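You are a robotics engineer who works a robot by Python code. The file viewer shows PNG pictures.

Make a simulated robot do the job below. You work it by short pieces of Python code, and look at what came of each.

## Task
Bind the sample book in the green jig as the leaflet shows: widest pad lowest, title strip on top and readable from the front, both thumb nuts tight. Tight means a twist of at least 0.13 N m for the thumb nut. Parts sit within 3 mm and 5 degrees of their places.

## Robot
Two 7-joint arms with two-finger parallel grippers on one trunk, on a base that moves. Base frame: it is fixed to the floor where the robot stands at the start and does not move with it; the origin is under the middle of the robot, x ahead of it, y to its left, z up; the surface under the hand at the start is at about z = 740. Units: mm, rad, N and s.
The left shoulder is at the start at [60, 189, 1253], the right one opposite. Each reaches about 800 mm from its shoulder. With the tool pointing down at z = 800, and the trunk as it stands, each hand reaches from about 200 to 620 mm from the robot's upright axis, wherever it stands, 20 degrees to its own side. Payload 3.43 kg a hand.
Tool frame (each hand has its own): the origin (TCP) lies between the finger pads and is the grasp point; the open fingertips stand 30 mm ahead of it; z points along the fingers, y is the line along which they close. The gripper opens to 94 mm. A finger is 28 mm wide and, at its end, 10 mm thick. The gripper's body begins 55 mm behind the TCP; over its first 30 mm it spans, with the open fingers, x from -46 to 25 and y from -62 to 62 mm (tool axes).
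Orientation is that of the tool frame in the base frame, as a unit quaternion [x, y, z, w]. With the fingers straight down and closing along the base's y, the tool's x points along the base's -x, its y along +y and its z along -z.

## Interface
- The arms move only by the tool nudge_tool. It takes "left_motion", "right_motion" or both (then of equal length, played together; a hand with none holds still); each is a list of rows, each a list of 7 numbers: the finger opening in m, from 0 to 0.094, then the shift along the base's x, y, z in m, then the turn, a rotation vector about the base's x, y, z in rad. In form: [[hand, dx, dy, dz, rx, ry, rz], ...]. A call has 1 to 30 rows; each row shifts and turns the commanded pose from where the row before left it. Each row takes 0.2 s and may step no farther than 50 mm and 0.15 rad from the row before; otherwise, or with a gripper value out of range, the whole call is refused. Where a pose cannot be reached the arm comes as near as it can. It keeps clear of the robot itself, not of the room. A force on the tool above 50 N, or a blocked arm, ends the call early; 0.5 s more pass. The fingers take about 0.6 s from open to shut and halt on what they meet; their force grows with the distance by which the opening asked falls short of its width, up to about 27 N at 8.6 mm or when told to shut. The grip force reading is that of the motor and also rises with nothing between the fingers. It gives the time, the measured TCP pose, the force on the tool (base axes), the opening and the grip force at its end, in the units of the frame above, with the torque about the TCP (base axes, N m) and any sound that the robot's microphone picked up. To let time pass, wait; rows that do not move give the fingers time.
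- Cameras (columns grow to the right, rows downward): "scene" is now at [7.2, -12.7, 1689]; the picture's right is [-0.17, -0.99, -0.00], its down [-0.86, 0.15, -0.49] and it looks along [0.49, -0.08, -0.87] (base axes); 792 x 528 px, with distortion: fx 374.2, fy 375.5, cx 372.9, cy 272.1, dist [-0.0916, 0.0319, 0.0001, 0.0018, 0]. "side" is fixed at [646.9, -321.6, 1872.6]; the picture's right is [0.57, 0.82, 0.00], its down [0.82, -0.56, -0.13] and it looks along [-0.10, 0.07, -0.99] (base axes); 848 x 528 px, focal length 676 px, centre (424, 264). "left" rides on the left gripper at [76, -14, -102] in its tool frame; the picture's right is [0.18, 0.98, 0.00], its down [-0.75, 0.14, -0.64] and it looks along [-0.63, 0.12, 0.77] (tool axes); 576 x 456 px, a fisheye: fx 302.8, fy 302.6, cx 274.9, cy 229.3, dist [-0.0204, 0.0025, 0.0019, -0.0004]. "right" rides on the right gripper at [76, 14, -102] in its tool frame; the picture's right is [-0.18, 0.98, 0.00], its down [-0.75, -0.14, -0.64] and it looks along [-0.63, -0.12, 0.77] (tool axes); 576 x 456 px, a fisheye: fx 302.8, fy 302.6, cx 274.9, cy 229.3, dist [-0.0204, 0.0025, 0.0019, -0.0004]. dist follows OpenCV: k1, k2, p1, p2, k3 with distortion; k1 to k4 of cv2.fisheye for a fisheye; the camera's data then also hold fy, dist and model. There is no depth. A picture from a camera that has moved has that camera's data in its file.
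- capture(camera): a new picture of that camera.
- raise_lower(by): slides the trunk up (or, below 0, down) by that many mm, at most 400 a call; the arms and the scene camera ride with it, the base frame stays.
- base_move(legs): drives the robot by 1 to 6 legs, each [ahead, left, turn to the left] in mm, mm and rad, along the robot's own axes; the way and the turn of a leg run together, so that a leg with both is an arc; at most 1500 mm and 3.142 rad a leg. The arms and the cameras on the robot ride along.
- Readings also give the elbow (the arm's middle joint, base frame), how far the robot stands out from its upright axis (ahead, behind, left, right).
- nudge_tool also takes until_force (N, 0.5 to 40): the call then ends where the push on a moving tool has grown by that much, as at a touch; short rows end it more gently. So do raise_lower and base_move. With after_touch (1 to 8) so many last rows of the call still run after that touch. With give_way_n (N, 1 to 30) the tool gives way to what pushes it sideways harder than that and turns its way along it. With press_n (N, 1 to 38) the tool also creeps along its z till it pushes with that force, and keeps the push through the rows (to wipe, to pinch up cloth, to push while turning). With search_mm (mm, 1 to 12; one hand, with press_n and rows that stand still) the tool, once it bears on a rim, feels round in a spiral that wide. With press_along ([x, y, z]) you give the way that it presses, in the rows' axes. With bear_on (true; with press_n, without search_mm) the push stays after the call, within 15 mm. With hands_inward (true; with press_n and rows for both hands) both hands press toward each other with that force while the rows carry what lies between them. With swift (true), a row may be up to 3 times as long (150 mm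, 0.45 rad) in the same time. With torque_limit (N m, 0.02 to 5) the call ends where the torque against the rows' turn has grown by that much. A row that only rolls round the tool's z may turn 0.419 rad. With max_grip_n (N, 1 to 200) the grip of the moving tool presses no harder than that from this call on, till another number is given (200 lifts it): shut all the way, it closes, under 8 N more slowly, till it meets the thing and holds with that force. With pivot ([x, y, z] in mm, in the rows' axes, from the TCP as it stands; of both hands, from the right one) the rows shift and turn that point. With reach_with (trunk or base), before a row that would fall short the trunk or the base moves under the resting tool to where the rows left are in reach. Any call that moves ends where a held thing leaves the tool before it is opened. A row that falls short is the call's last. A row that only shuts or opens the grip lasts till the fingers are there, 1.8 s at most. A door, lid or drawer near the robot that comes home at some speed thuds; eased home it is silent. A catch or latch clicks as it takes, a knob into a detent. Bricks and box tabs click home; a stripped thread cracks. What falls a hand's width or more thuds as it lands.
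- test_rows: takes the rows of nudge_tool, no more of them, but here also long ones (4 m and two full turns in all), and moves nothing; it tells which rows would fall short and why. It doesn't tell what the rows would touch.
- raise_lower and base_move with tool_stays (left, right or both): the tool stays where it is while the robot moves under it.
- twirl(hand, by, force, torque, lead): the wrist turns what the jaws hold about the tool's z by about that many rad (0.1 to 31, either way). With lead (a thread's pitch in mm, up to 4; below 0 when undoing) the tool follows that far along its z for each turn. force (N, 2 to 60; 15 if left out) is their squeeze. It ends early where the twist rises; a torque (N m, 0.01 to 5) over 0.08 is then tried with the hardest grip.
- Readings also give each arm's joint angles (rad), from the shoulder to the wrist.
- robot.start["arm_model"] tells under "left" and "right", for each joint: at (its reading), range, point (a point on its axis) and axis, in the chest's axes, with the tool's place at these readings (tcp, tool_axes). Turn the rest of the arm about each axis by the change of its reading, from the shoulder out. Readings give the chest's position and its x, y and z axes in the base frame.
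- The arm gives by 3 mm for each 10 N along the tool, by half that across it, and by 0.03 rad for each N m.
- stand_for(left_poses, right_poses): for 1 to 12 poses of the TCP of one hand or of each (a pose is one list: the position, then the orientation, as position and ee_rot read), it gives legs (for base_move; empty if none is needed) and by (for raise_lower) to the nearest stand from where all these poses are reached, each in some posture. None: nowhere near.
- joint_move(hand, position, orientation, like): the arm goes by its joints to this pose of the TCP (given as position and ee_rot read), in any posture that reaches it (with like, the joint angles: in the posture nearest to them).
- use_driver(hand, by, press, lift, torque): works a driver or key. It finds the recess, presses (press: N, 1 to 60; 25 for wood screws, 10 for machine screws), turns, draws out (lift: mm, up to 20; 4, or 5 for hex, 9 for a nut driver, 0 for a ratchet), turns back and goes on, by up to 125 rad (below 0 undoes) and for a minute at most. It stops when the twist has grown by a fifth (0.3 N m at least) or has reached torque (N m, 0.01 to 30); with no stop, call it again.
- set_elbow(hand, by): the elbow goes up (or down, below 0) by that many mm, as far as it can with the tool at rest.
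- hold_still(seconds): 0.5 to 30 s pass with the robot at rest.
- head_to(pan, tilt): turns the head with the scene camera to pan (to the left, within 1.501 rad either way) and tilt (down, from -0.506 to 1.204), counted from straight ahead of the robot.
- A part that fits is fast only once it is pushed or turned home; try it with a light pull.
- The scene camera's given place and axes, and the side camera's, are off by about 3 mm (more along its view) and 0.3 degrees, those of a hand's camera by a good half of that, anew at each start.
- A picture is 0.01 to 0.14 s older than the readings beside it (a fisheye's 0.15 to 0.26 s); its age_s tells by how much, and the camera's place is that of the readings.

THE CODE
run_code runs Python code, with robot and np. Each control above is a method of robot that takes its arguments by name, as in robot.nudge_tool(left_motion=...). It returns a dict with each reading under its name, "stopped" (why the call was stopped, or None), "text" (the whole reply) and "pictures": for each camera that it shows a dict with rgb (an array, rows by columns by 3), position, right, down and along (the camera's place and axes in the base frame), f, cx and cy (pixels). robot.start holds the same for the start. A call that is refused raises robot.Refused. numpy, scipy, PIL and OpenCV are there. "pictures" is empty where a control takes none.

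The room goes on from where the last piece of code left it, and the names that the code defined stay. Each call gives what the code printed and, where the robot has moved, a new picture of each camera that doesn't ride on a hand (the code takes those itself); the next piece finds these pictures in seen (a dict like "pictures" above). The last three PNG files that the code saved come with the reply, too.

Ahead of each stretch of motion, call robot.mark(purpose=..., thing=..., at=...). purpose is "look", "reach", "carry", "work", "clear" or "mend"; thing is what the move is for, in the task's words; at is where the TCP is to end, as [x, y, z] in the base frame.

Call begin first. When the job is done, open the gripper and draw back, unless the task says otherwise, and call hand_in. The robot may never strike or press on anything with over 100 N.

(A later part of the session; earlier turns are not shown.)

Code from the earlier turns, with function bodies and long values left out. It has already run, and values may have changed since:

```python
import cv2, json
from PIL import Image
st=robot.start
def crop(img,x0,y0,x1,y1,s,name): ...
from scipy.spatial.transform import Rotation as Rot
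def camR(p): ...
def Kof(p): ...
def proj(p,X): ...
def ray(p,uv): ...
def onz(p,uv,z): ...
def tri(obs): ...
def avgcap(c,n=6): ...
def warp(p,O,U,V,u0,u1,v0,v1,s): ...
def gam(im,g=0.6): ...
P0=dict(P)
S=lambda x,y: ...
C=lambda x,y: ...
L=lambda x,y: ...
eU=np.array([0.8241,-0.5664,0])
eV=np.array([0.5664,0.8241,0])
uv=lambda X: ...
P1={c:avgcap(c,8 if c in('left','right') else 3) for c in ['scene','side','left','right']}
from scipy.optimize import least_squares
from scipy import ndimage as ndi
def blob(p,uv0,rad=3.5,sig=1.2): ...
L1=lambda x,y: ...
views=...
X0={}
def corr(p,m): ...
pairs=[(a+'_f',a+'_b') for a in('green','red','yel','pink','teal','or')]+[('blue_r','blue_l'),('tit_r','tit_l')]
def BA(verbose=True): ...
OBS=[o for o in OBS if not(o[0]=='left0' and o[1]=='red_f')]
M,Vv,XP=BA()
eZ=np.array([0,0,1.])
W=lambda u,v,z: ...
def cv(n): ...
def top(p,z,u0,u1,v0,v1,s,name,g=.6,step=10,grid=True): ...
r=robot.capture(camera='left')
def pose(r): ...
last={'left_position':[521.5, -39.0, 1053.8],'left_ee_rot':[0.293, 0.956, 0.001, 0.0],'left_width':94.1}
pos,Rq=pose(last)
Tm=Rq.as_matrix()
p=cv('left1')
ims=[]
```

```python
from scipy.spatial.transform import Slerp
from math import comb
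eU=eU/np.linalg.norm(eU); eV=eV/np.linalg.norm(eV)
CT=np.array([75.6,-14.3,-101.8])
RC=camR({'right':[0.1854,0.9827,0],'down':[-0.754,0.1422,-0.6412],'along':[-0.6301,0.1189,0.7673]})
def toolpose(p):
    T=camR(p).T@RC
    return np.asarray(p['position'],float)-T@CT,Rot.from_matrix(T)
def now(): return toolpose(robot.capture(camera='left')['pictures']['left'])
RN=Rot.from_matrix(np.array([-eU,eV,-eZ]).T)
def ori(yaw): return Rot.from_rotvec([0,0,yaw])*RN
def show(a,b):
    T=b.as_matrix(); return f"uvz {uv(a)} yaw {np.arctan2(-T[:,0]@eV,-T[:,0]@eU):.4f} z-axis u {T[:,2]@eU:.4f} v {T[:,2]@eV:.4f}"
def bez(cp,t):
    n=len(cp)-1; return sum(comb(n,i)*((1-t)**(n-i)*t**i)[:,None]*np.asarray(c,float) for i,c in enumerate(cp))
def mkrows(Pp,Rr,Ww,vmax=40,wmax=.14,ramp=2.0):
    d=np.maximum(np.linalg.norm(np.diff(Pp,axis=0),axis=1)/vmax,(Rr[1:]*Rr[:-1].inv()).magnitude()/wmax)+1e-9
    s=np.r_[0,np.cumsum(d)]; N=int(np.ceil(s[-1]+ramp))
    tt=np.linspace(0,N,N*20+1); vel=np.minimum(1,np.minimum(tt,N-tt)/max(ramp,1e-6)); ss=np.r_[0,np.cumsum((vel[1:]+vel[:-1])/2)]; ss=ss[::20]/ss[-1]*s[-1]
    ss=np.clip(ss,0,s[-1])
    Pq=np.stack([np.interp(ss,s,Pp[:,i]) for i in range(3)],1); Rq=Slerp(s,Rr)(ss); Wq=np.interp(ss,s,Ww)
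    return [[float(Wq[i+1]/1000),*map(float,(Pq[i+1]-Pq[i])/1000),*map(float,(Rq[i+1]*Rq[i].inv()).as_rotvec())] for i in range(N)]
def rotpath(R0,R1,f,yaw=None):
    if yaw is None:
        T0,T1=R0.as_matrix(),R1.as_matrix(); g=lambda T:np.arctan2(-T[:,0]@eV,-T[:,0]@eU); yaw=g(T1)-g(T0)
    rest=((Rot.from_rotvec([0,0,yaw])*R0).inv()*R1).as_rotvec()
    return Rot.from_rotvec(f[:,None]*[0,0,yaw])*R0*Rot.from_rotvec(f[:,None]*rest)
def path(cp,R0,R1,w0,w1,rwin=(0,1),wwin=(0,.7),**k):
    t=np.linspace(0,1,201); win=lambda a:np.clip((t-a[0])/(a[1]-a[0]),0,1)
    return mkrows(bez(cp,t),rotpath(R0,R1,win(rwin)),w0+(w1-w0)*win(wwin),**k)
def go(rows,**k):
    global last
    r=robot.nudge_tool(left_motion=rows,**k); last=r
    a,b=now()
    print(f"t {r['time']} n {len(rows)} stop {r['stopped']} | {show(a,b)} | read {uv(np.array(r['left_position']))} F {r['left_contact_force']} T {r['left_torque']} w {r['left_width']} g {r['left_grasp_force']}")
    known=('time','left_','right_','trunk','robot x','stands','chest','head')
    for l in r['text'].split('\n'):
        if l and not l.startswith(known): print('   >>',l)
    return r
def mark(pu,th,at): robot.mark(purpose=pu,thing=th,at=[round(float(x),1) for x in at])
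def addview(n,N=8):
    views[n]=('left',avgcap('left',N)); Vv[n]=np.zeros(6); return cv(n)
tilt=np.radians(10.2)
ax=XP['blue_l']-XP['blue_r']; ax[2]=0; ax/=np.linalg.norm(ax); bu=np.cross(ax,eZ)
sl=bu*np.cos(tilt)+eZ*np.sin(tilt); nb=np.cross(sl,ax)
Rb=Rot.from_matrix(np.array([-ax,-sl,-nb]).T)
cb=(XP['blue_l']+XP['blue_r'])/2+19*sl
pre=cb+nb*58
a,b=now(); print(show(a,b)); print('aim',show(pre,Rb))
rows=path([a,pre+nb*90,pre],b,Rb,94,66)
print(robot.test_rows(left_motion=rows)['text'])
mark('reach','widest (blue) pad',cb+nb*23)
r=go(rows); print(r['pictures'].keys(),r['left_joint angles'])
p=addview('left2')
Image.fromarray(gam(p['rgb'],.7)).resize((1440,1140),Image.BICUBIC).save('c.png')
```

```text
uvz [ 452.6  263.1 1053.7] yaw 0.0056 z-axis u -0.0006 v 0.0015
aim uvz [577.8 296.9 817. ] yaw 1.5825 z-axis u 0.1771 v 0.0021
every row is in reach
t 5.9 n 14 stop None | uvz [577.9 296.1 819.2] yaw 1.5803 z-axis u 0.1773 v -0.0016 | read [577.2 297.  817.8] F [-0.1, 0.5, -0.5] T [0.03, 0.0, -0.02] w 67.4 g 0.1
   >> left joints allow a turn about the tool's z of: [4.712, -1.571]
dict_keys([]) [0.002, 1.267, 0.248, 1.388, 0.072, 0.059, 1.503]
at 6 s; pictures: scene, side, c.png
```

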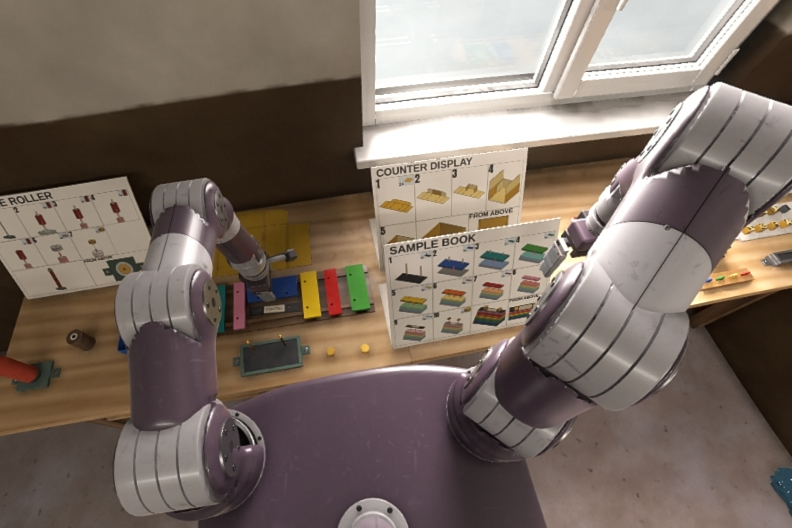

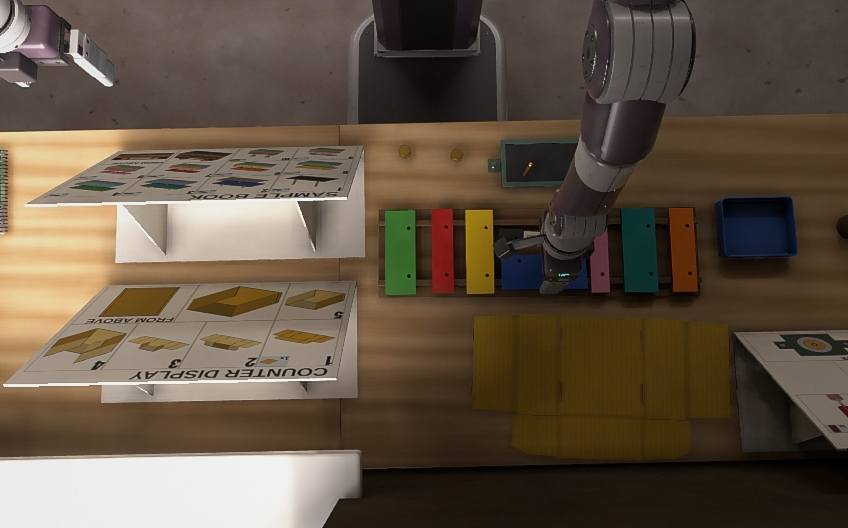

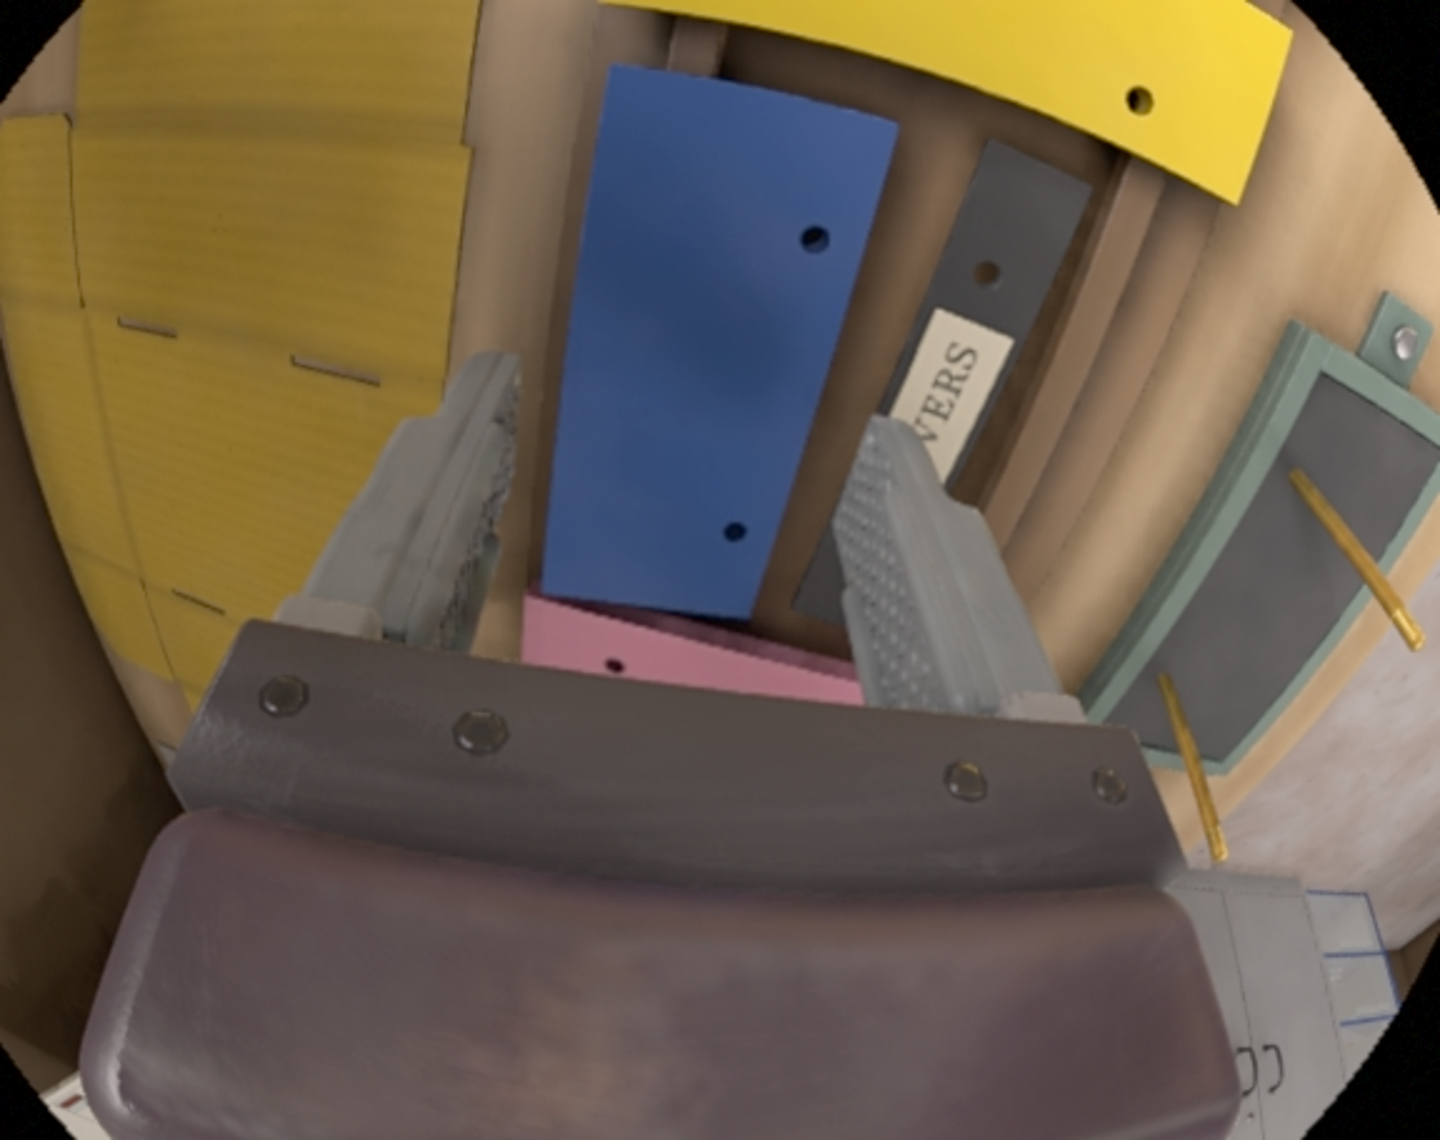

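```python
def samp(img,uvs):
    return np.stack([ndi.map_coordinates(img[...,c].astype(float),[uvs[...,1],uvs[...,0]],order=3 if False else 1,mode='nearest') for c in range(3)],-1)
def edges(p,X,Nn,rng=3.,first=False):
    "subpixel edge near each model point X along the outward normal Nn; gives pixel, image normal, strength"
    q=proj(p,X[:,0]); tq=proj(p,X[:,0]+.2*X[:,1])-q; n=np.stack([-tq[:,1],tq[:,0]],1); n/=np.linalg.norm(n,axis=1,keepdims=True)
    n*=np.sign(((proj(p,X[:,0]+.2*Nn)-q)*n).sum(1))[:,None]
    s=np.arange(-rng-2,rng+2.01,.25); pr=samp(p['rgb'],q[:,None]+s[None,:,None]*n[:,None])
    g=np.linalg.norm(ndi.gaussian_filter1d(pr,2.5,axis=1,order=1),axis=2)*4
    out=np.zeros(len(q)); stg=np.zeros(len(q))
    for i in range(len(q)):
        gi=g[i]; pk=[j for j in range(8,len(s)-8) if gi[j]>=gi[j-1] and gi[j]>gi[j+1]]
        if not pk: continue
        mx=max(gi[j] for j in pk); j=[j for j in pk if gi[j]>=(.5 if first else 1)*mx][0]
        out[i]=s[j]+.25*.5*(gi[j-1]-gi[j+1])/(gi[j-1]-2*gi[j]+gi[j+1]-1e-9); stg[i]=gi[j]
    return q+out[:,None]*n,n,stg
def onplane(p,px,O,nrm):
    d=ray(p,px); t=((O-p['position'])@nrm)/(d@nrm); return p['position']+d*t[...,None]
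def circfit(p,px,O,nrm=eZ,rad=2.7,rng=2.5,arc=(0,2*np.pi),fixr=False):
    c=onplane(p,np.asarray(px,float),O,nrm); e1=eU-nrm*(eU@nrm); e1/=np.linalg.norm(e1); e2=np.cross(nrm,e1)
    an=np.linspace(*arc,40,endpoint=False); Nn=np.cos(an)[:,None]*e1+np.sin(an)[:,None]*e2; Tn=np.cross(nrm,Nn)
    for it in range(4):
        q,n,sg=edges(p,np.stack([c+rad*Nn,Tn],1),Nn,rng); m=sg>.25*np.median(sg[sg>0]) if (sg>0).any() else sg>0
        Y=onplane(p,q[m],O,nrm)-c; y=np.stack([Y@e1,Y@e2],1)
        s=least_squares(lambda x:np.linalg.norm(y-x[:2],axis=1)-(rad if fixr else x[2]),[0,0,rad],loss='soft_l1',f_scale=.1)
        c=c+s.x[0]*e1+s.x[1]*e2; rad=rad if fixr else s.x[2]
    return proj(p,c),c,rad,np.std(s.fun)
p=cv('left2')
for k,px in {'blue_r':L1(815,239),'blue_l':L1(735,531),'yel_f':L1(1140,100),'tit_r':L1(986,274),'pink_b':L1(615,665)}.items():
    q,c,rad,sd=circfit(p,px,XP[k],nb if 'blue' in k else eZ); print(k,q.round(2),px.round(2),uv(c),uv(XP[k]),round(rad,2),round(sd,2))
top(p,757,475,635,205,395,7,'a.png',.5)
crop(gam(p['rgb'],.7),430,170,576,360,7,'b.png')
crop(gam(p['rgb'],.5),300,20,480,130,8,'c.png')
```

```text
blue_r [325.64  95.54] [325.5  95.1] [567.3 257.6 756.2] [569.8 256.8 756.7] 3.19 0.05
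blue_l [293.52 212.3 ] [293.5 211.9] [566.6 338.9 756.1] [568.9 336.8 756.5] 3.07 0.13
yel_f [455.53  39.9 ] [455.5  39.5] [510.9 202.  761.8] [514.9 202.  761.8] 3.18 0.05
tit_r [394.21 108.82] [393.9 109.1] [527.4 253.8 750.6] [530.6 253.5 750.6] 2.96 0.16
pink_b [245.39 265.84] [245.5 265.5] [590.8 394.9 762.5] [592.5 392.6 762.5] 2.81 0.12
at 6 s; pictures: a.png, b.png, c.png
```

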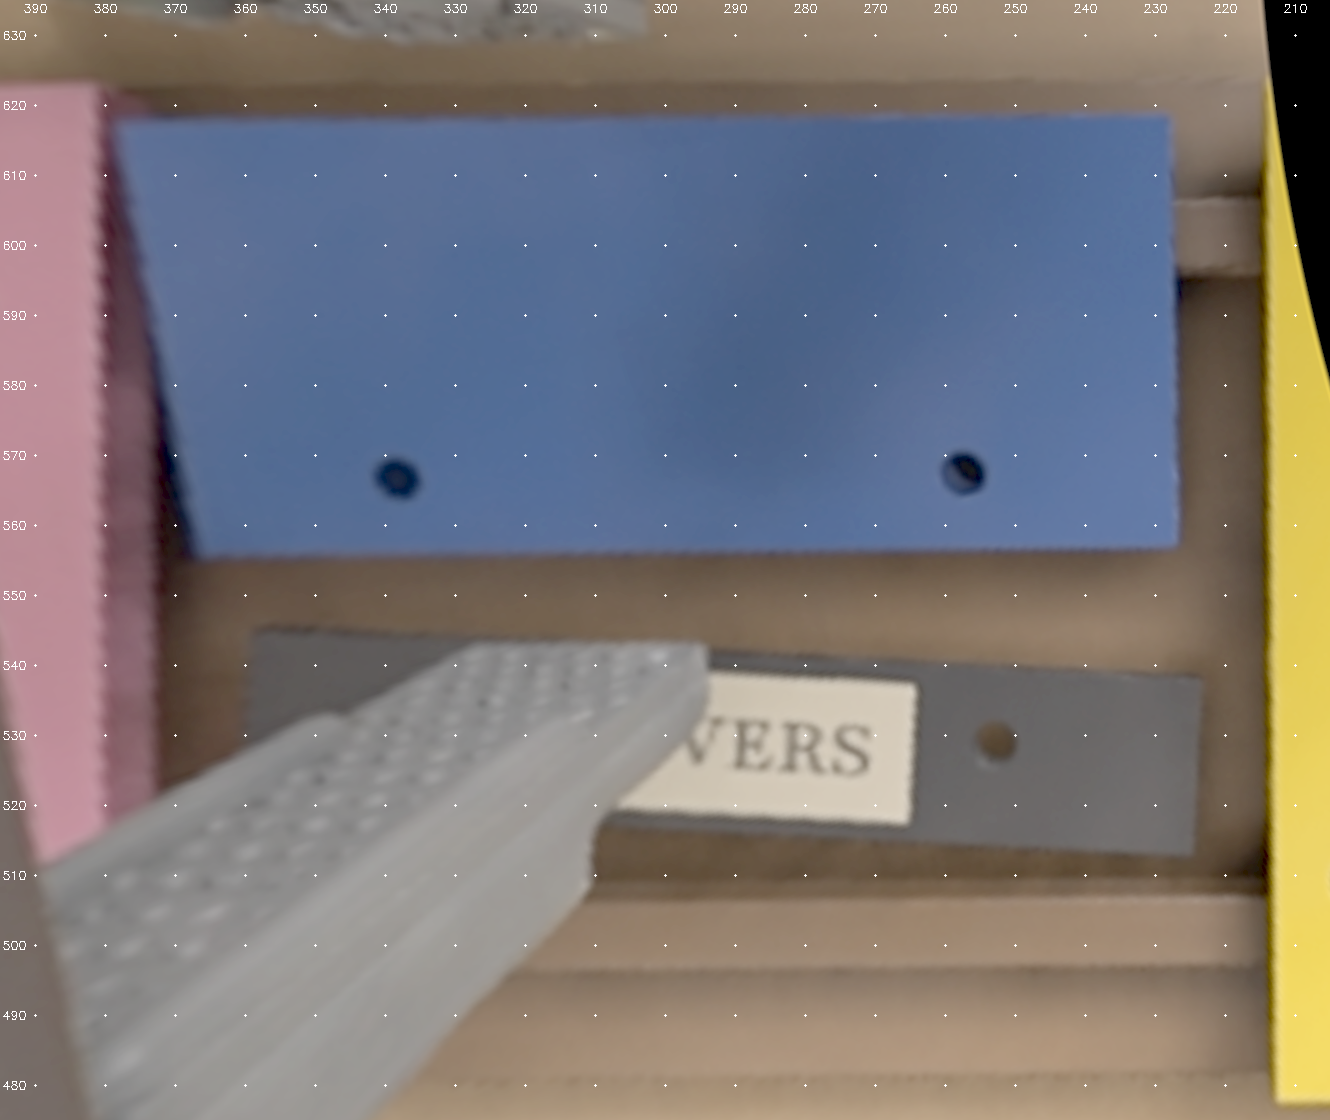

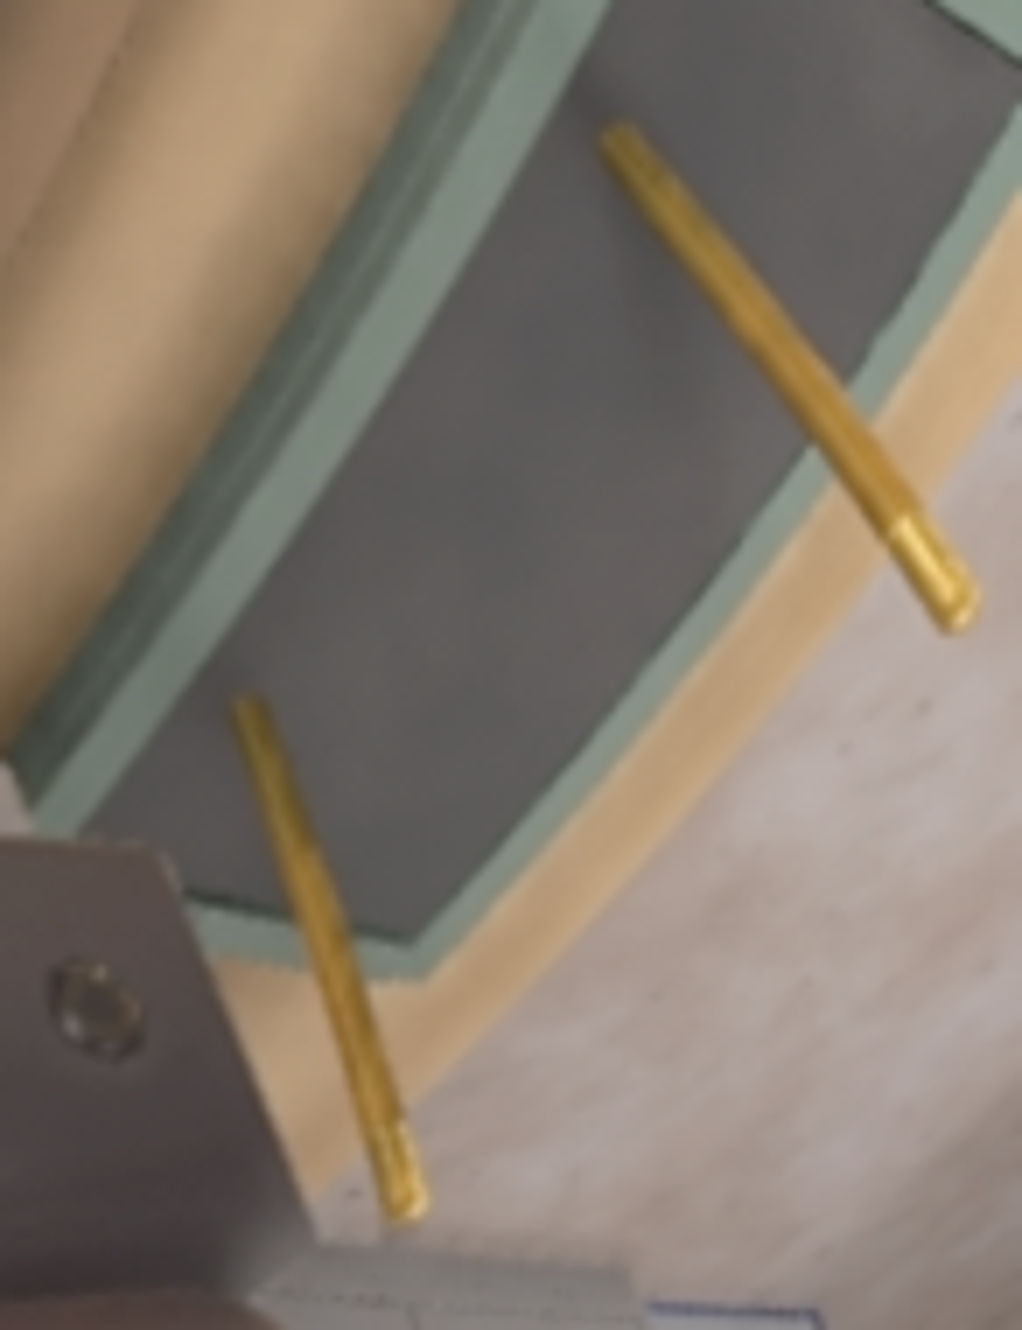

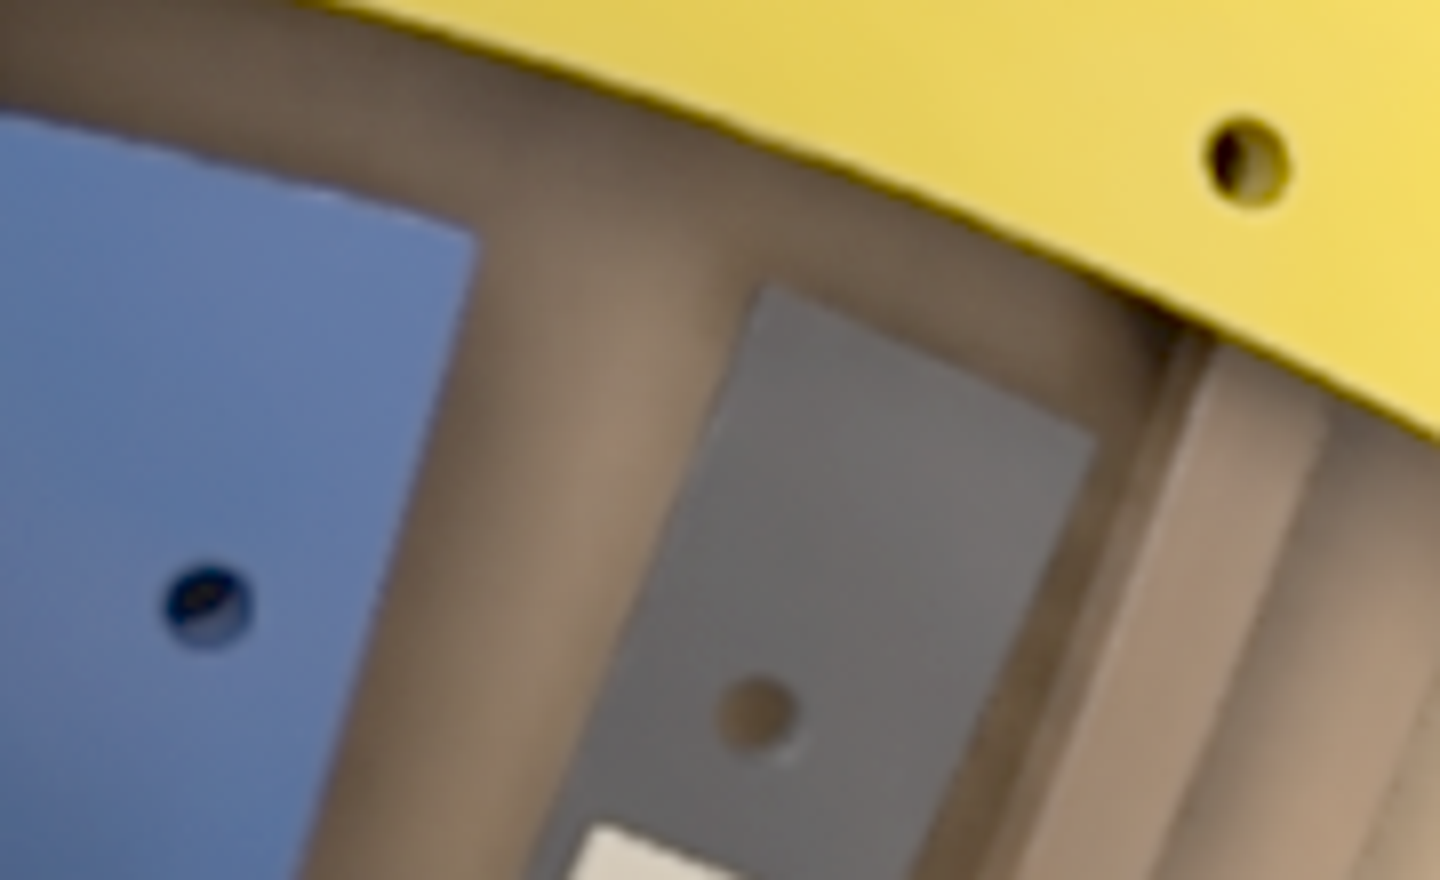

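```python
p=cv('left2')
for k,px in {'blue_r':L1(815,239),'blue_l':L1(735,531),'yel_f':L1(1140,100),'tit_r':L1(986,274),'pink_b':L1(615,665)}.items():
    q,c,rad,sd=circfit(p,px,XP[k],nb if 'blue' in k else eZ); OBS.append(('left2',k,q))
READ={'left0':st,'left1':{'left_position':[521.5, -39.0, 1053.8],'left_ee_rot':[0.293, 0.956, 0.001, 0.0]},'left2':last}
B7=lambda x,y:np.array([430+x/7-.5,170+y/7-.5]); L6=lambda x,y:np.array([x/6-.5,20+y/6-.5])
EXTRA={'postR_bot':[('left2',B7(620,140)),('left0',L6(887,708)),('side0',S(679,241)),('scene0',C(598,664))],
'postL_bot':[('left2',B7(248,708)),('left0',L6(1129,890)),('side0',S(888,235)),('scene0',C(423,596))],
'postR_top':[('left2',B7(958,611)),('left0',L6(777,832)),('side0',S(707,190)),('left1',L1(712,153))],
'postL_top':[('left2',B7(407,1210)),('side0',S(928,187)),('left1',L1(890,191))]}
for k,l in EXTRA.items():
    X,e=tri([(cv(v),o) for v,o in l]); X0[k]=X; print(k,uv(X),e)
    for v,o in l: OBS.append((v,k,o))
VN=np.array([.6,.6,.6,.002,.002,.002])
def BA(verbose=True):
    cams=['side','scene','left']; vn=[v for v in views if any(o[0]==v for o in OBS)]; pn=sorted({k for _,k,_ in OBS})
    pri={'side':[3,3,6,.005,.005,.005],'scene':[3,3,6,.005,.005,.005],'left':[1.3,1.3,2.5,.003,.003,.003]}
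    byv={v:[(pn.index(k),o) for vv,k,o in OBS if vv==v] for v in vn}
    sg=np.array([.5 if k.startswith(('post','nut')) else .2 for k in pn])
    def unpack(x): return {c:x[6*i:6*i+6]*pri[c] for i,c in enumerate(cams)},{v:x[18+6*i:24+6*i]*VN for i,v in enumerate(vn)},x[18+6*len(vn):].reshape(-1,3)
    def f(x,rep=False):
        M,Vv,Xp=unpack(x); res=[x[:18+6*len(vn)]]
        for v in vn:
            c,p=views[v]; idx=[i for i,o in byv[v]]
            e=proj(corr(p,M[c]+Vv[v]),Xp[idx])-np.array([o for i,o in byv[v]])
            if rep: print(v,len(idx),'rms',np.sqrt((e**2).mean()).round(2),'max',np.abs(e).max().round(2),pn[idx[np.abs(e).max(1).argmax()]],np.round(Vv[v]*[1,1,1,1e3,1e3,1e3],2))
            res.append((e/sg[idx,None]).ravel())
        res.append([(np.linalg.norm(Xp[pn.index(a)]-Xp[pn.index(b)])-80)/0.15 for a,b in pairs+[('postR_bot','postL_bot'),('postR_top','postL_top')]])
        g=lambda k:Xp[pn.index(k)]
        zs=np.array([g(k)[2] for ab in pairs[:6] for k in ab]); res.append((zs-zs.mean())/.15)
        for s_ in 'RL': res.append((g(f'post{s_}_top')-g(f'post{s_}_bot'))[:2]/.15)
        for s_ in ('top','bot'): res.append([(g('postR_'+s_)-g('postL_'+s_))[2]/.1])
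        for fn in MOUNT: res.append(fn(M['left']))
        return np.concatenate(res)
    x0=np.concatenate([np.zeros(18+6*len(vn))]+[X0[k] for k in pn])
    s=least_squares(f,x0,loss='soft_l1',f_scale=3)
    M_,V_,Xp=unpack(s.x); f(s.x,verbose)
    cov=np.linalg.inv(s.jac.T@s.jac); sd=np.sqrt(np.diag(cov))
    if verbose:
        for i,c in enumerate(cams): print(c,np.round(M_[c]*[1,1,1,1e3,1e3,1e3],2),np.round(sd[6*i:6*i+6]*pri[c]*[1,1,1,1e3,1e3,1e3],2))
        for i,k in enumerate(pn): print(k,uv(Xp[i]),np.round(sd[18+6*len(vn)+3*i:][:3],1))
    M.update(M_); Vv.update(V_); XP.update(dict(zip(pn,Xp))); X0.update(XP)
MOUNT=[]
BA()
def toolcam(p,m=None):
    q=dict(p); q['position']=CT; q['right'],q['down'],q['along']=RC
    return corr(q,M['left'] if m is None else m)
HE=11.
def padfit(p,c,R,w,excl=None,fitw=True,name=None,wid=None,rng=3.):
    "pad frame: x along the length, +y toward the hole edge, z into the pad, origin mid top face"
    for it in range(4):
        xs=np.arange(-66,66.1,3); ys=np.linspace(-w/2+3,w/2-3,12); an=np.linspace(0,2*np.pi,24,endpoint=False)
        E=[([x,0,0],[0,s*.5,0],[0,0,0],[0,0,0],[1,0,0],[0,s,0],0 if s>0 else 1) for s in(1,-1) for x in xs]
        E+=[([70*s,y,0],[0,0,0],[0,0,0],[0,0,0],[0,1,0],[s,0,0],2 if s>0 else 3) for s in(1,-1) for y in ys]
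        E+=[([40*s,0,0],[0,.5,0],[0,-1,0],[np.cos(t),np.sin(t),0],[-np.sin(t),np.cos(t),0],[-np.cos(t),-np.sin(t),0],4 if s>0 else 5) for s in(1,-1) for t in an]
        A,Bw,Bh,Br,Tn,Nn,tag=[np.array([e[i] for e in E],float) for i in range(7)]
        if it==0: he,hr=HE,3.
        pts=lambda w,he,hr:A+Bw*w+Bh*he+Br*hr
        X=c+R.apply(pts(w,he,hr)); q,n,sg=edges(p,np.stack([X,R.apply(Tn)],1),R.apply(Nn),rng if it<1 else 1.75,first=True)
        m=(sg>3)&(q[:,1]>3)
        if wid is not None:
            cam=p['position']
            for t in np.linspace(.3,1,50):
                Y=cam+(X-cam)*t; m&=~((np.abs(Y[:,0])<17)&(np.abs(Y[:,1])>wid/2-2)&(np.abs(Y[:,1])<wid/2+17)&(Y[:,2]<31)&(Y[:,2]>-60))
            m&=q[:,1]<255+(q[:,0]-150)*.12-3
        if excl is not None: m&=~excl(pts(w,he,hr),tag)
        def f(x):
            Y=c+x[:3]+(Rot.from_rotvec(x[3:6])*R).apply(pts(x[6],x[7],x[8])[m])
            return np.r_[((proj(p,Y)-q[m])*n[m]).sum(1),(x[6]-w)*(.2 if fitw else 30),(x[7]-HE)*(.5 if fitw else 30)]
        s=least_squares(f,[0,0,0,0,0,0,w,he,hr],loss='cauchy',f_scale=.3 if it else 1.)
        c=c+s.x[:3]; R=Rot.from_rotvec(s.x[3:6])*R; w,he,hr=s.x[6:]
    if name:
        im=cv2.resize(gam(p['rgb'],.7),None,fx=4,fy=4,interpolation=cv2.INTER_CUBIC)
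        for qq,mm in zip(proj(p,c+R.apply(pts(w,he,hr))),m): cv2.circle(im,tuple(int(v) for v in np.round((qq+.5)*4-.5)),1,(255,255,255) if mm else (255,0,0),-1)
        Image.fromarray(im[0:1200,500:1800]).save(name)
    print('padfit c',c.round(2),'rv',R.as_rotvec().round(4),'w %.2f he %.2f hr %.2f'%(w,he,hr),'n',m.sum(),'mad %.2f'%np.median(np.abs(s.fun)))
    return c,R
a,b=now()
pt=toolcam(views['left2'][1])
cb=(XP['blue_l']+XP['blue_r'])/2+19*sl
c,R=padfit(pt,b.inv().apply(cb-a),b.inv()*Rb,60,name='a.png',wid=67,rng=5)
c,R=padfit(pt,c,R,60,name='a.png',wid=67,fitw=False)
print(show(a+b.apply(c),b*R))
```

```text
postR_bot [421.6 268.4 754.3] [array([-1. , -0.4]), array([-0.2, -0.1]), array([ 0.2, -0.7]), array([ 0.1, -0.1])]
postL_bot [419.8 348.1 754.7] [array([-0.3, -0.3]), array([ 0.1, -0.4]), array([-0.1, -0.3]), array([-0. , -0.4])]
postR_top [421.8 268.3 823.5] [array([-0.1, -0.7]), array([-0.1,  0.3]), array([ 0.2, -0.1]), array([-0.1, -0.2])]
postL_top [420.3 347.7 824.1] [array([-0.4, -0.1]), array([-0. , -0.4]), array([-0.2,  0.2])]
side0 20 rms 0.17 max 0.67 postR_top [-0.01  0.    0.04 -0.02  0.31  0.07]
scene0 16 rms 0.11 max 0.35 postR_bot [-0.03  0.06  0.01  0.34 -0.04  0.02]
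scene1 13 rms 0.08 max 0.18 red_b [ 0.04 -0.    0.03 -0.02  0.06  0.22]
left0 12 rms 0.2 max 0.63 postL_bot [ 0.39  0.19 -0.48  0.25  0.95  0.92]
left1 16 rms 0.1 max 0.24 tit_r [-0.2   0.39 -0.19  1.18  0.84 -0.74]
left2 9 rms 0.18 max 0.54 postR_bot [-0.09 -0.49  0.66  0.07 -1.06  0.14]
side [-0.23  0.09  4.5  -0.1   1.93  0.43] [2.42 2.58 2.25 2.79 2.71 2.64]
scene [0.28 1.57 3.87 2.01 0.15 1.55] [2.26 2.29 2.17 2.47 2.45 2.3 ]
left [ 0.44  0.44 -0.48  3.57  1.65  0.72] [0.72 1.04 1.62 1.77 1.75 1.89]
blue_l [567.9 335.3 758.7] [0.8 0.8 1.9]
blue_r [568.7 255.4 759.2] [0.8 0.8 2. ]
green_b [594.8  73.  764.7] [1.  0.9 1.9]
green_f [514.9  72.4 764.7] [0.9 0.9 1.9]
or_b [590.  534.7 764.7] [0.9 0.9 1.9]
or_f [510.  533.8 764.7] [1.  0.9 1.9]
pink_b [591.6 390.9 764.7] [0.8 0.8 1.9]
pink_f [511.7 389.9 764.7] [0.8 0.8 1.9]
postL_bot [419.8 346.9 754.3] [0.8 0.8 1.9]
postL_top [419.8 346.9 823.1] [0.8 0.8 1.9]
postR_bot [421.7 266.9 754.3] [0.8 0.8 1.9]
postR_top [421.7 267.  823.1] [0.8 0.8 1.9]
red_b [592.5 135.4 764.7] [0.9 0.8 1.9]
red_f [512.5 134.6 764.7] [0.9 0.8 1.9]
teal_b [590.7 470.1 764.7] [0.9 0.9 1.9]
teal_f [510.8 469.2 764.7] [0.9 0.8 1.9]
tit_l [533.2 331.7 752.9] [0.8 0.8 2. ]
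tit_r [529.5 251.8 753.1] [0.8 0.8 2. ]
yel_b [593.6 201.6 764.7] [0.9 0.8 1.9]
yel_f [513.6 200.8 764.7] [0.8 0.8 1.9]
padfit c [ 0.36  1.06 56.56] rv [ 0.0291 -0.005   0.0013] w 60.07 he 11.05 hr 3.12 n 162 mad 0.09
padfit c [ 0.38  1.04 56.47] rv [ 0.0277 -0.0041  0.0011] w 60.00 he 11.00 hr 3.11 n 162 mad 0.08
uvz [586.8 295.6 763.5] yaw 1.5800 z-axis u 0.2044 v 0.0028
at 6 s; pictures: a.png
```

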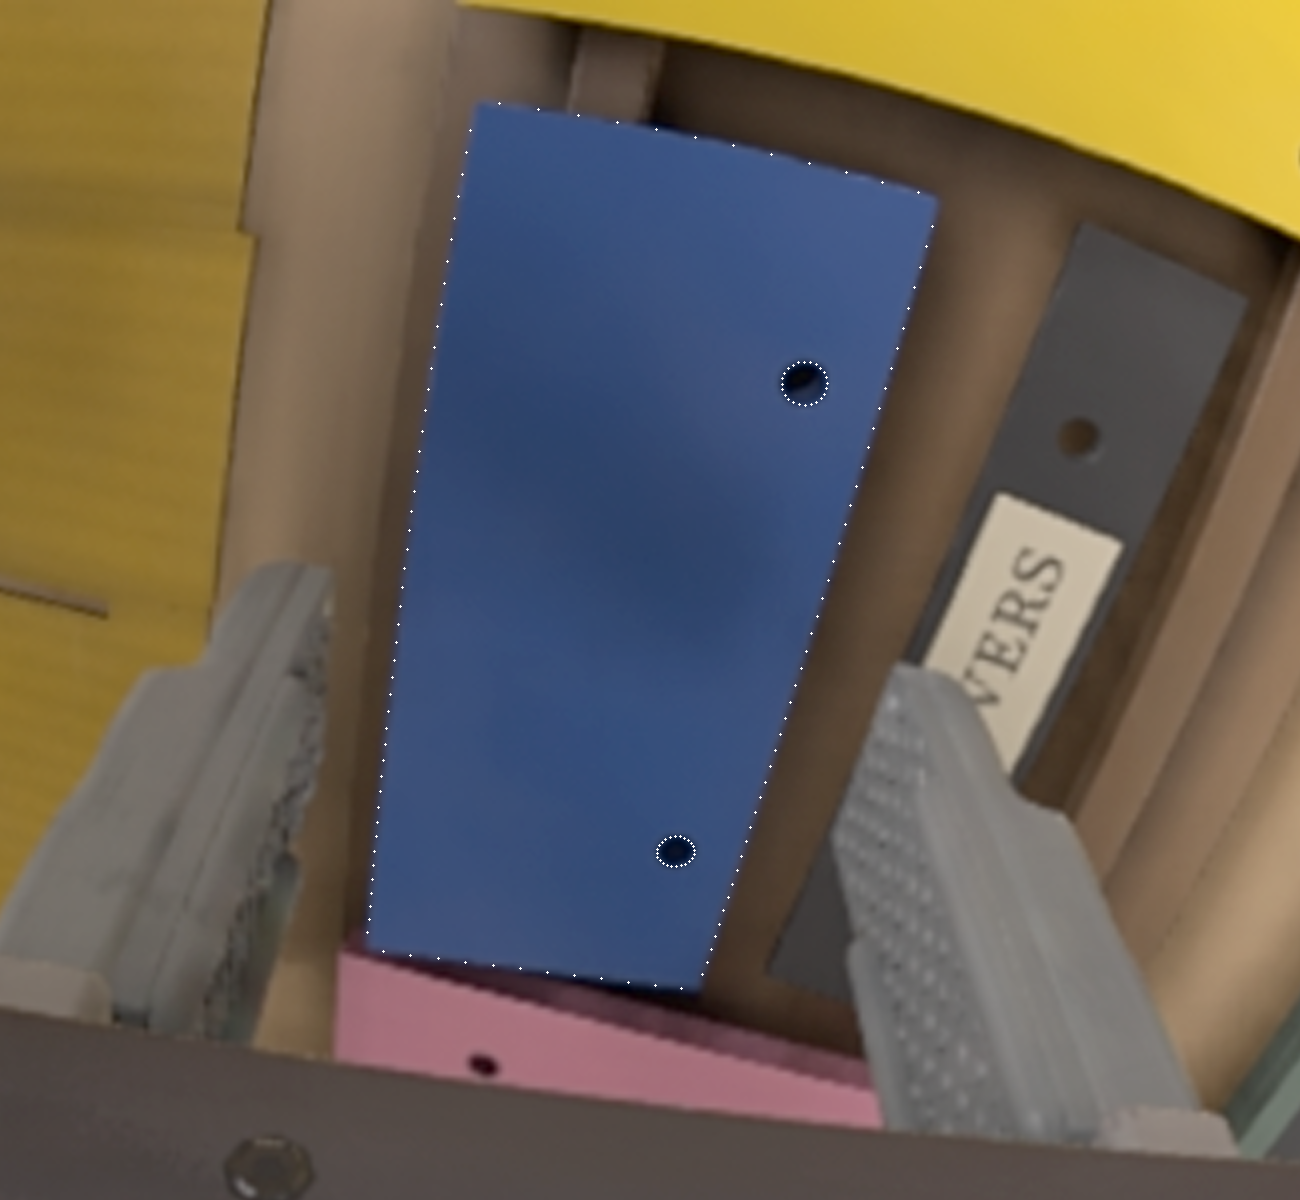

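```python
a,b=now(); Rg=b*R; tg=a+b.apply(c)-Rg.apply([0,0,23.7])
mark('reach','widest (blue) pad',tg)
r=go(path([a,tg],b,Rg,66,66,vmax=14,ramp=1.5))
if r['stopped'] is None and np.linalg.norm(r['left_contact_force'])<10:
    r=go([[0,0,0,0,0,0,0]])
    pg=avgcap('left',6)
    c,R=padfit(toolcam(pg),np.array([0,0,23.7]),Rot.identity(),60,name='a.png',wid=60,fitw=False,rng=5)
```

```text
t 7.2 n 4 stop None | uvz [582.1 295.8 785.3] yaw 1.5796 z-axis u 0.2034 v 0.0045 | read [581.7 296.4 785.2] F [-0.2, -0.6, -0.7] T [-0.02, 0.01, 0.04] w 67.3 g 0.2
   >> left joints allow a turn about the tool's z of: [6.283, -1.396]
t 8.5 n 1 stop None | uvz [582.1 296.1 785.1] yaw 1.5794 z-axis u 0.2013 v 0.0052 | read [581.5 296.8 785.1] F [-0.2, -0.2, -1.0] T [-0.03, 0.01, -0.01] w 59.0 g 26.5
   >> left joints allow a turn about the tool's z of: [6.283, -1.396]
padfit c [ 1.26 -0.27 24.48] rv [-0.0222  0.0028 -0.0016] w 60.00 he 11.00 hr 3.12 n 116 mad 0.12
at 9 s; pictures: scene, side, a.png
```

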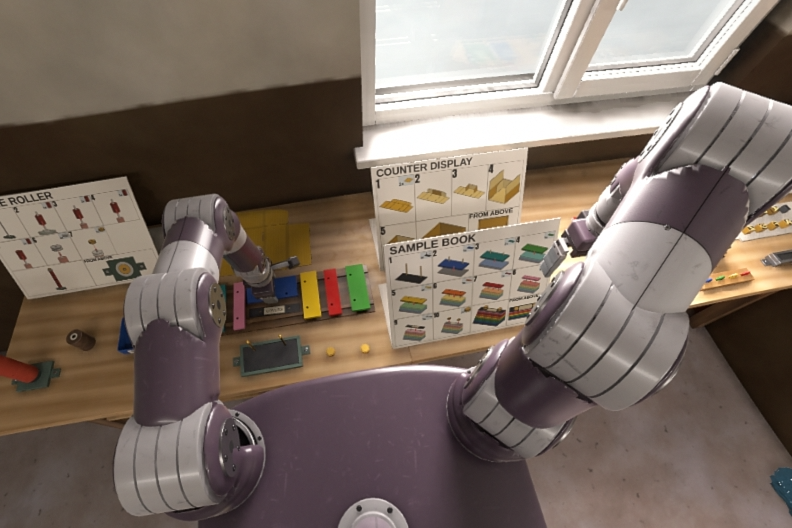

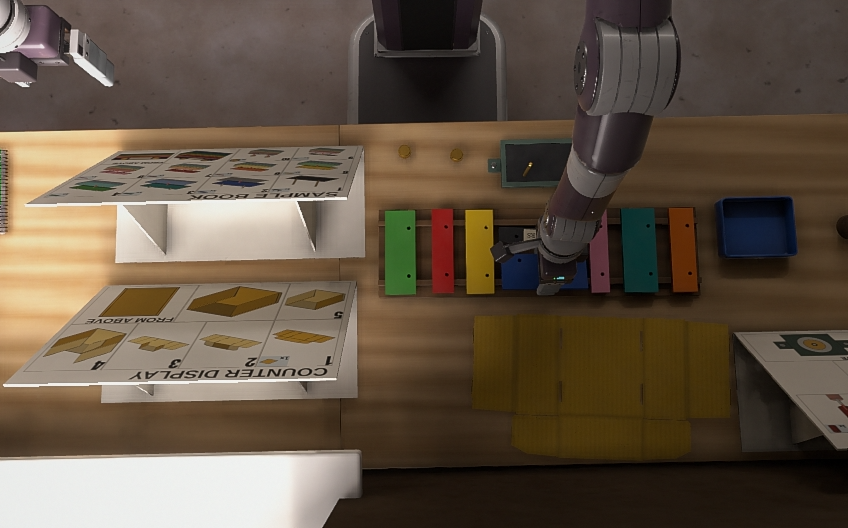

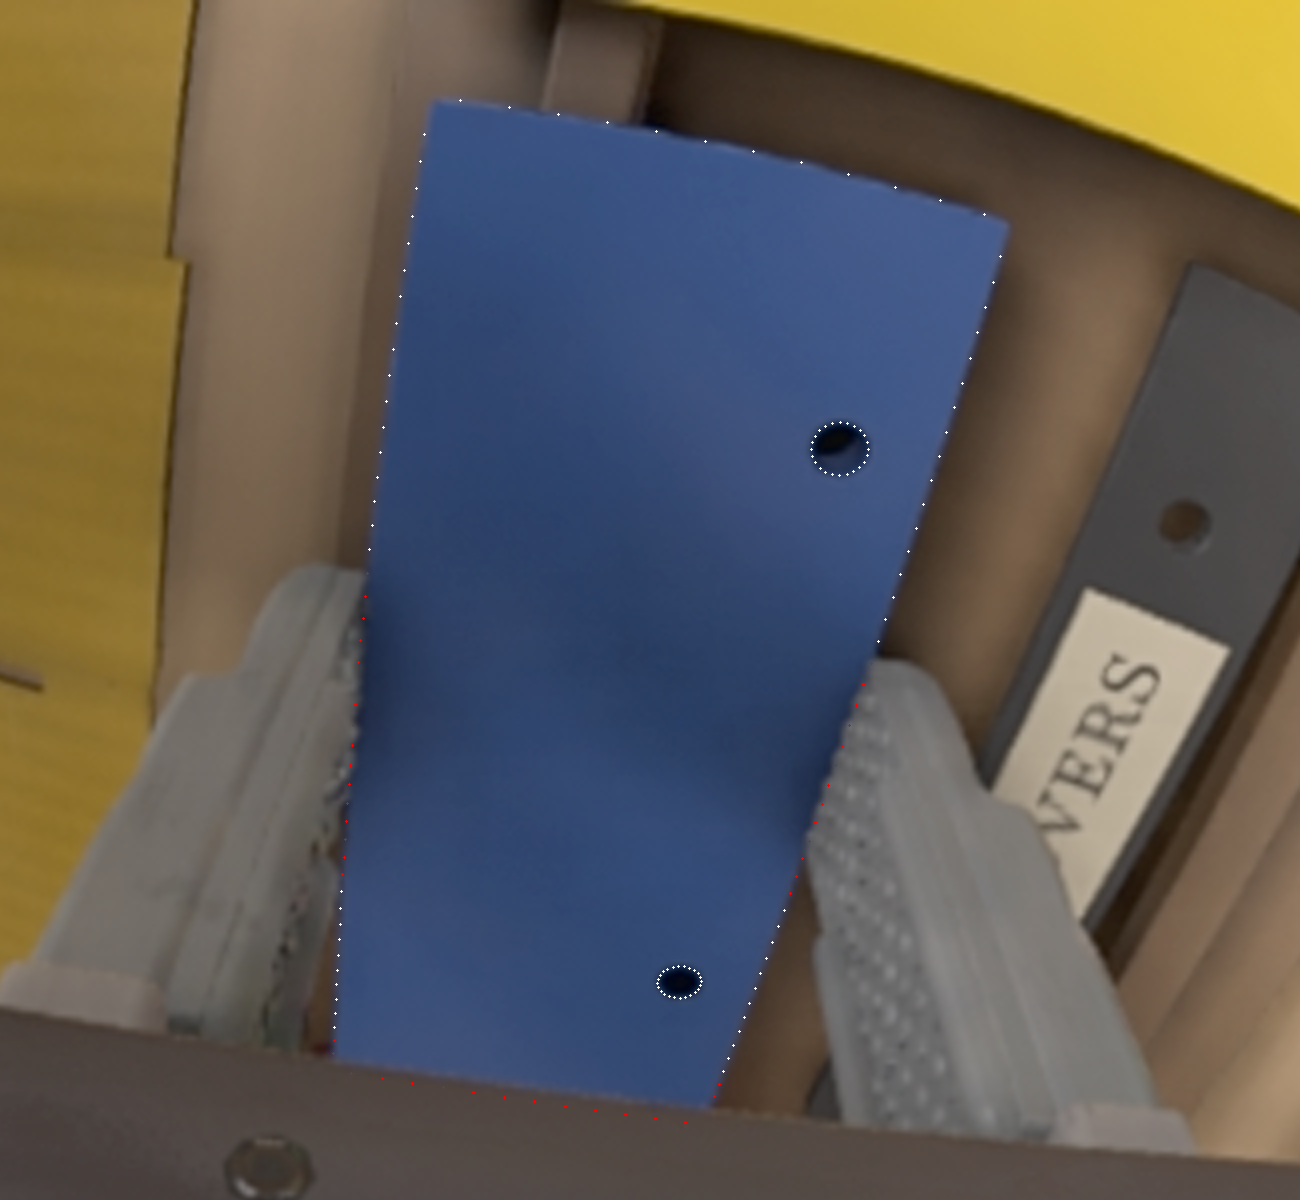

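```python
cH,RH=c,R
def visible(Xt,wid,padw=None,padz=24.5,mg=3):
    Xt=np.atleast_2d(Xt); pt=toolcam(views['left2'][1]); cam=pt['position']; q=proj(pt,Xt)
    m=(q[:,0]>6)&(q[:,0]<570)&(q[:,1]>6)&(np.hypot(q[:,0]-275,q[:,1]-229)<305)
    m&=~((q[:,0]>50)&(q[:,0]<478)&(q[:,1]>255+(q[:,0]-150)*.12-6))
    for t in np.linspace(.1,1,120):
        Y=cam+(Xt-cam)*t; m&=~((np.abs(Y[:,0])<14+mg)&(np.abs(Y[:,1])>wid/2-mg)&(np.abs(Y[:,1])<wid/2+np.where(Y[:,2]>5,10,15)+mg)&(Y[:,2]<29+mg)&(Y[:,2]>-60))
    if padw:
        for z in(padz,padz+8):
            t=(z-cam[2])/(Xt[:,2]-cam[2]); Y=cam+(Xt-cam)*t[:,None]; m&=~((np.abs(Y[:,0])<71+mg)&(np.abs(Y[:,1])<padw/2+mg)&(t<1))
    return m
def jigframe():
    d=XP['postL_top']-XP['postR_top']; d[2]=0; d/=np.linalg.norm(d)
    return (XP['postL_top']+XP['postR_top'])/2,Rot.from_matrix(np.array([d,np.cross(-eZ,d),-eZ]).T)
J,RJ=jigframe(); print(show(J,RJ))
names=list(XP)
for u,yaw in[(510,-.6),(500,-.8),(490,-1.),(500,-1.1),(500,-1.3),(500,-1.5),(480,-.6),(470,-.3),(460,0)]:
    a_=W(u,302,875); b_=ori(yaw)
    m=visible(b_.inv().apply(np.array([XP[k] for k in names])-a_),59,60)
    print(u,yaw,[k for k,mm in zip(names,m) if mm and 'blue' not in k])
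a_=J+RJ.apply([0,-19,-37]); m=visible(RJ.inv().apply(np.array([XP[k] for k in names])-a_),59,60); print(uv(a_),[k for k,mm in zip(names,m) if mm and 'blue' not in k])
```

```text
uvz [420.8 306.9 823.1] yaw -1.5468 z-axis u 0.0000 v 0.0000
510 -0.6 ['green_f', 'or_b', 'pink_b', 'pink_f', 'red_f', 'teal_b', 'teal_f', 'postR_bot', 'postR_top']
500 -0.8 ['or_b', 'pink_b', 'pink_f', 'teal_b', 'teal_f', 'postR_bot', 'postR_top']
490 -1.0 ['pink_b', 'pink_f', 'teal_b', 'teal_f', 'postL_bot', 'postL_top', 'postR_bot', 'postR_top']
500 -1.1 ['pink_b', 'teal_b', 'postL_bot', 'postL_top', 'postR_bot', 'postR_top']
500 -1.3 ['pink_b', 'pink_f', 'teal_b', 'postL_bot', 'postL_top', 'postR_bot', 'postR_top']
500 -1.5 ['pink_b', 'pink_f', 'postL_bot', 'postL_top', 'postR_bot', 'postR_top']
480 -0.6 ['or_b', 'or_f', 'pink_b', 'pink_f', 'teal_b', 'teal_f', 'postL_bot', 'postL_top', 'postR_bot', 'postR_top']
470 -0.3 ['green_f', 'or_b', 'or_f', 'pink_f', 'red_f', 'teal_b', 'teal_f', 'postR_bot', 'postR_top']
460 0 ['green_b', 'green_f', 'or_b', 'or_f', 'red_b', 'red_f', 'teal_f', 'yel_f', 'postL_top']
[401.8 306.5 860.1] ['pink_b', 'pink_f', 'tit_l', 'tit_r', 'yel_b']
at 9 s; pictures: none, as the robot has not moved
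```

```python
a,b=now(); mid=W(490,302,872)
mark('carry','widest (blue) pad',J+RJ.apply([0,-19,-37])-eZ*73)
rows=path([a,a+eZ*70,a+eZ*92-eU*20,mid],b,ori(-1.0),0,0,rwin=(.17,1),vmax=18,wmax=.145)
print(len(rows),robot.test_rows(left_motion=rows)['text'])
r=go(rows)
p=addview('left3')
cH,RH=padfit(toolcam(views['left3'][1]),cH,RH,60,wid=60,fitw=False,rng=4)
Image.fromarray(gam(p['rgb'],.7)).resize((1440,1140),Image.BICUBIC).save('c.png')
```

```text
22 every row is in reach
t 13.4 n 22 stop None | uvz [488.5 302.6 873.8] yaw -0.9954 z-axis u -0.0024 v -0.0025 | read [488.9 303.7 872.9] F [0.8, 0.7, 0.7] T [0.02, -0.01, -0.01] w 59.0 g 27.0
   >> left joints allow a turn about the tool's z of: [1.92, -4.014]
padfit c [ 0.99 -0.31 24.94] rv [-0.0354  0.0021 -0.0015] w 59.99 he 11.00 hr 3.20 n 117 mad 0.21
at 13 s; pictures: scene, side, c.png
```

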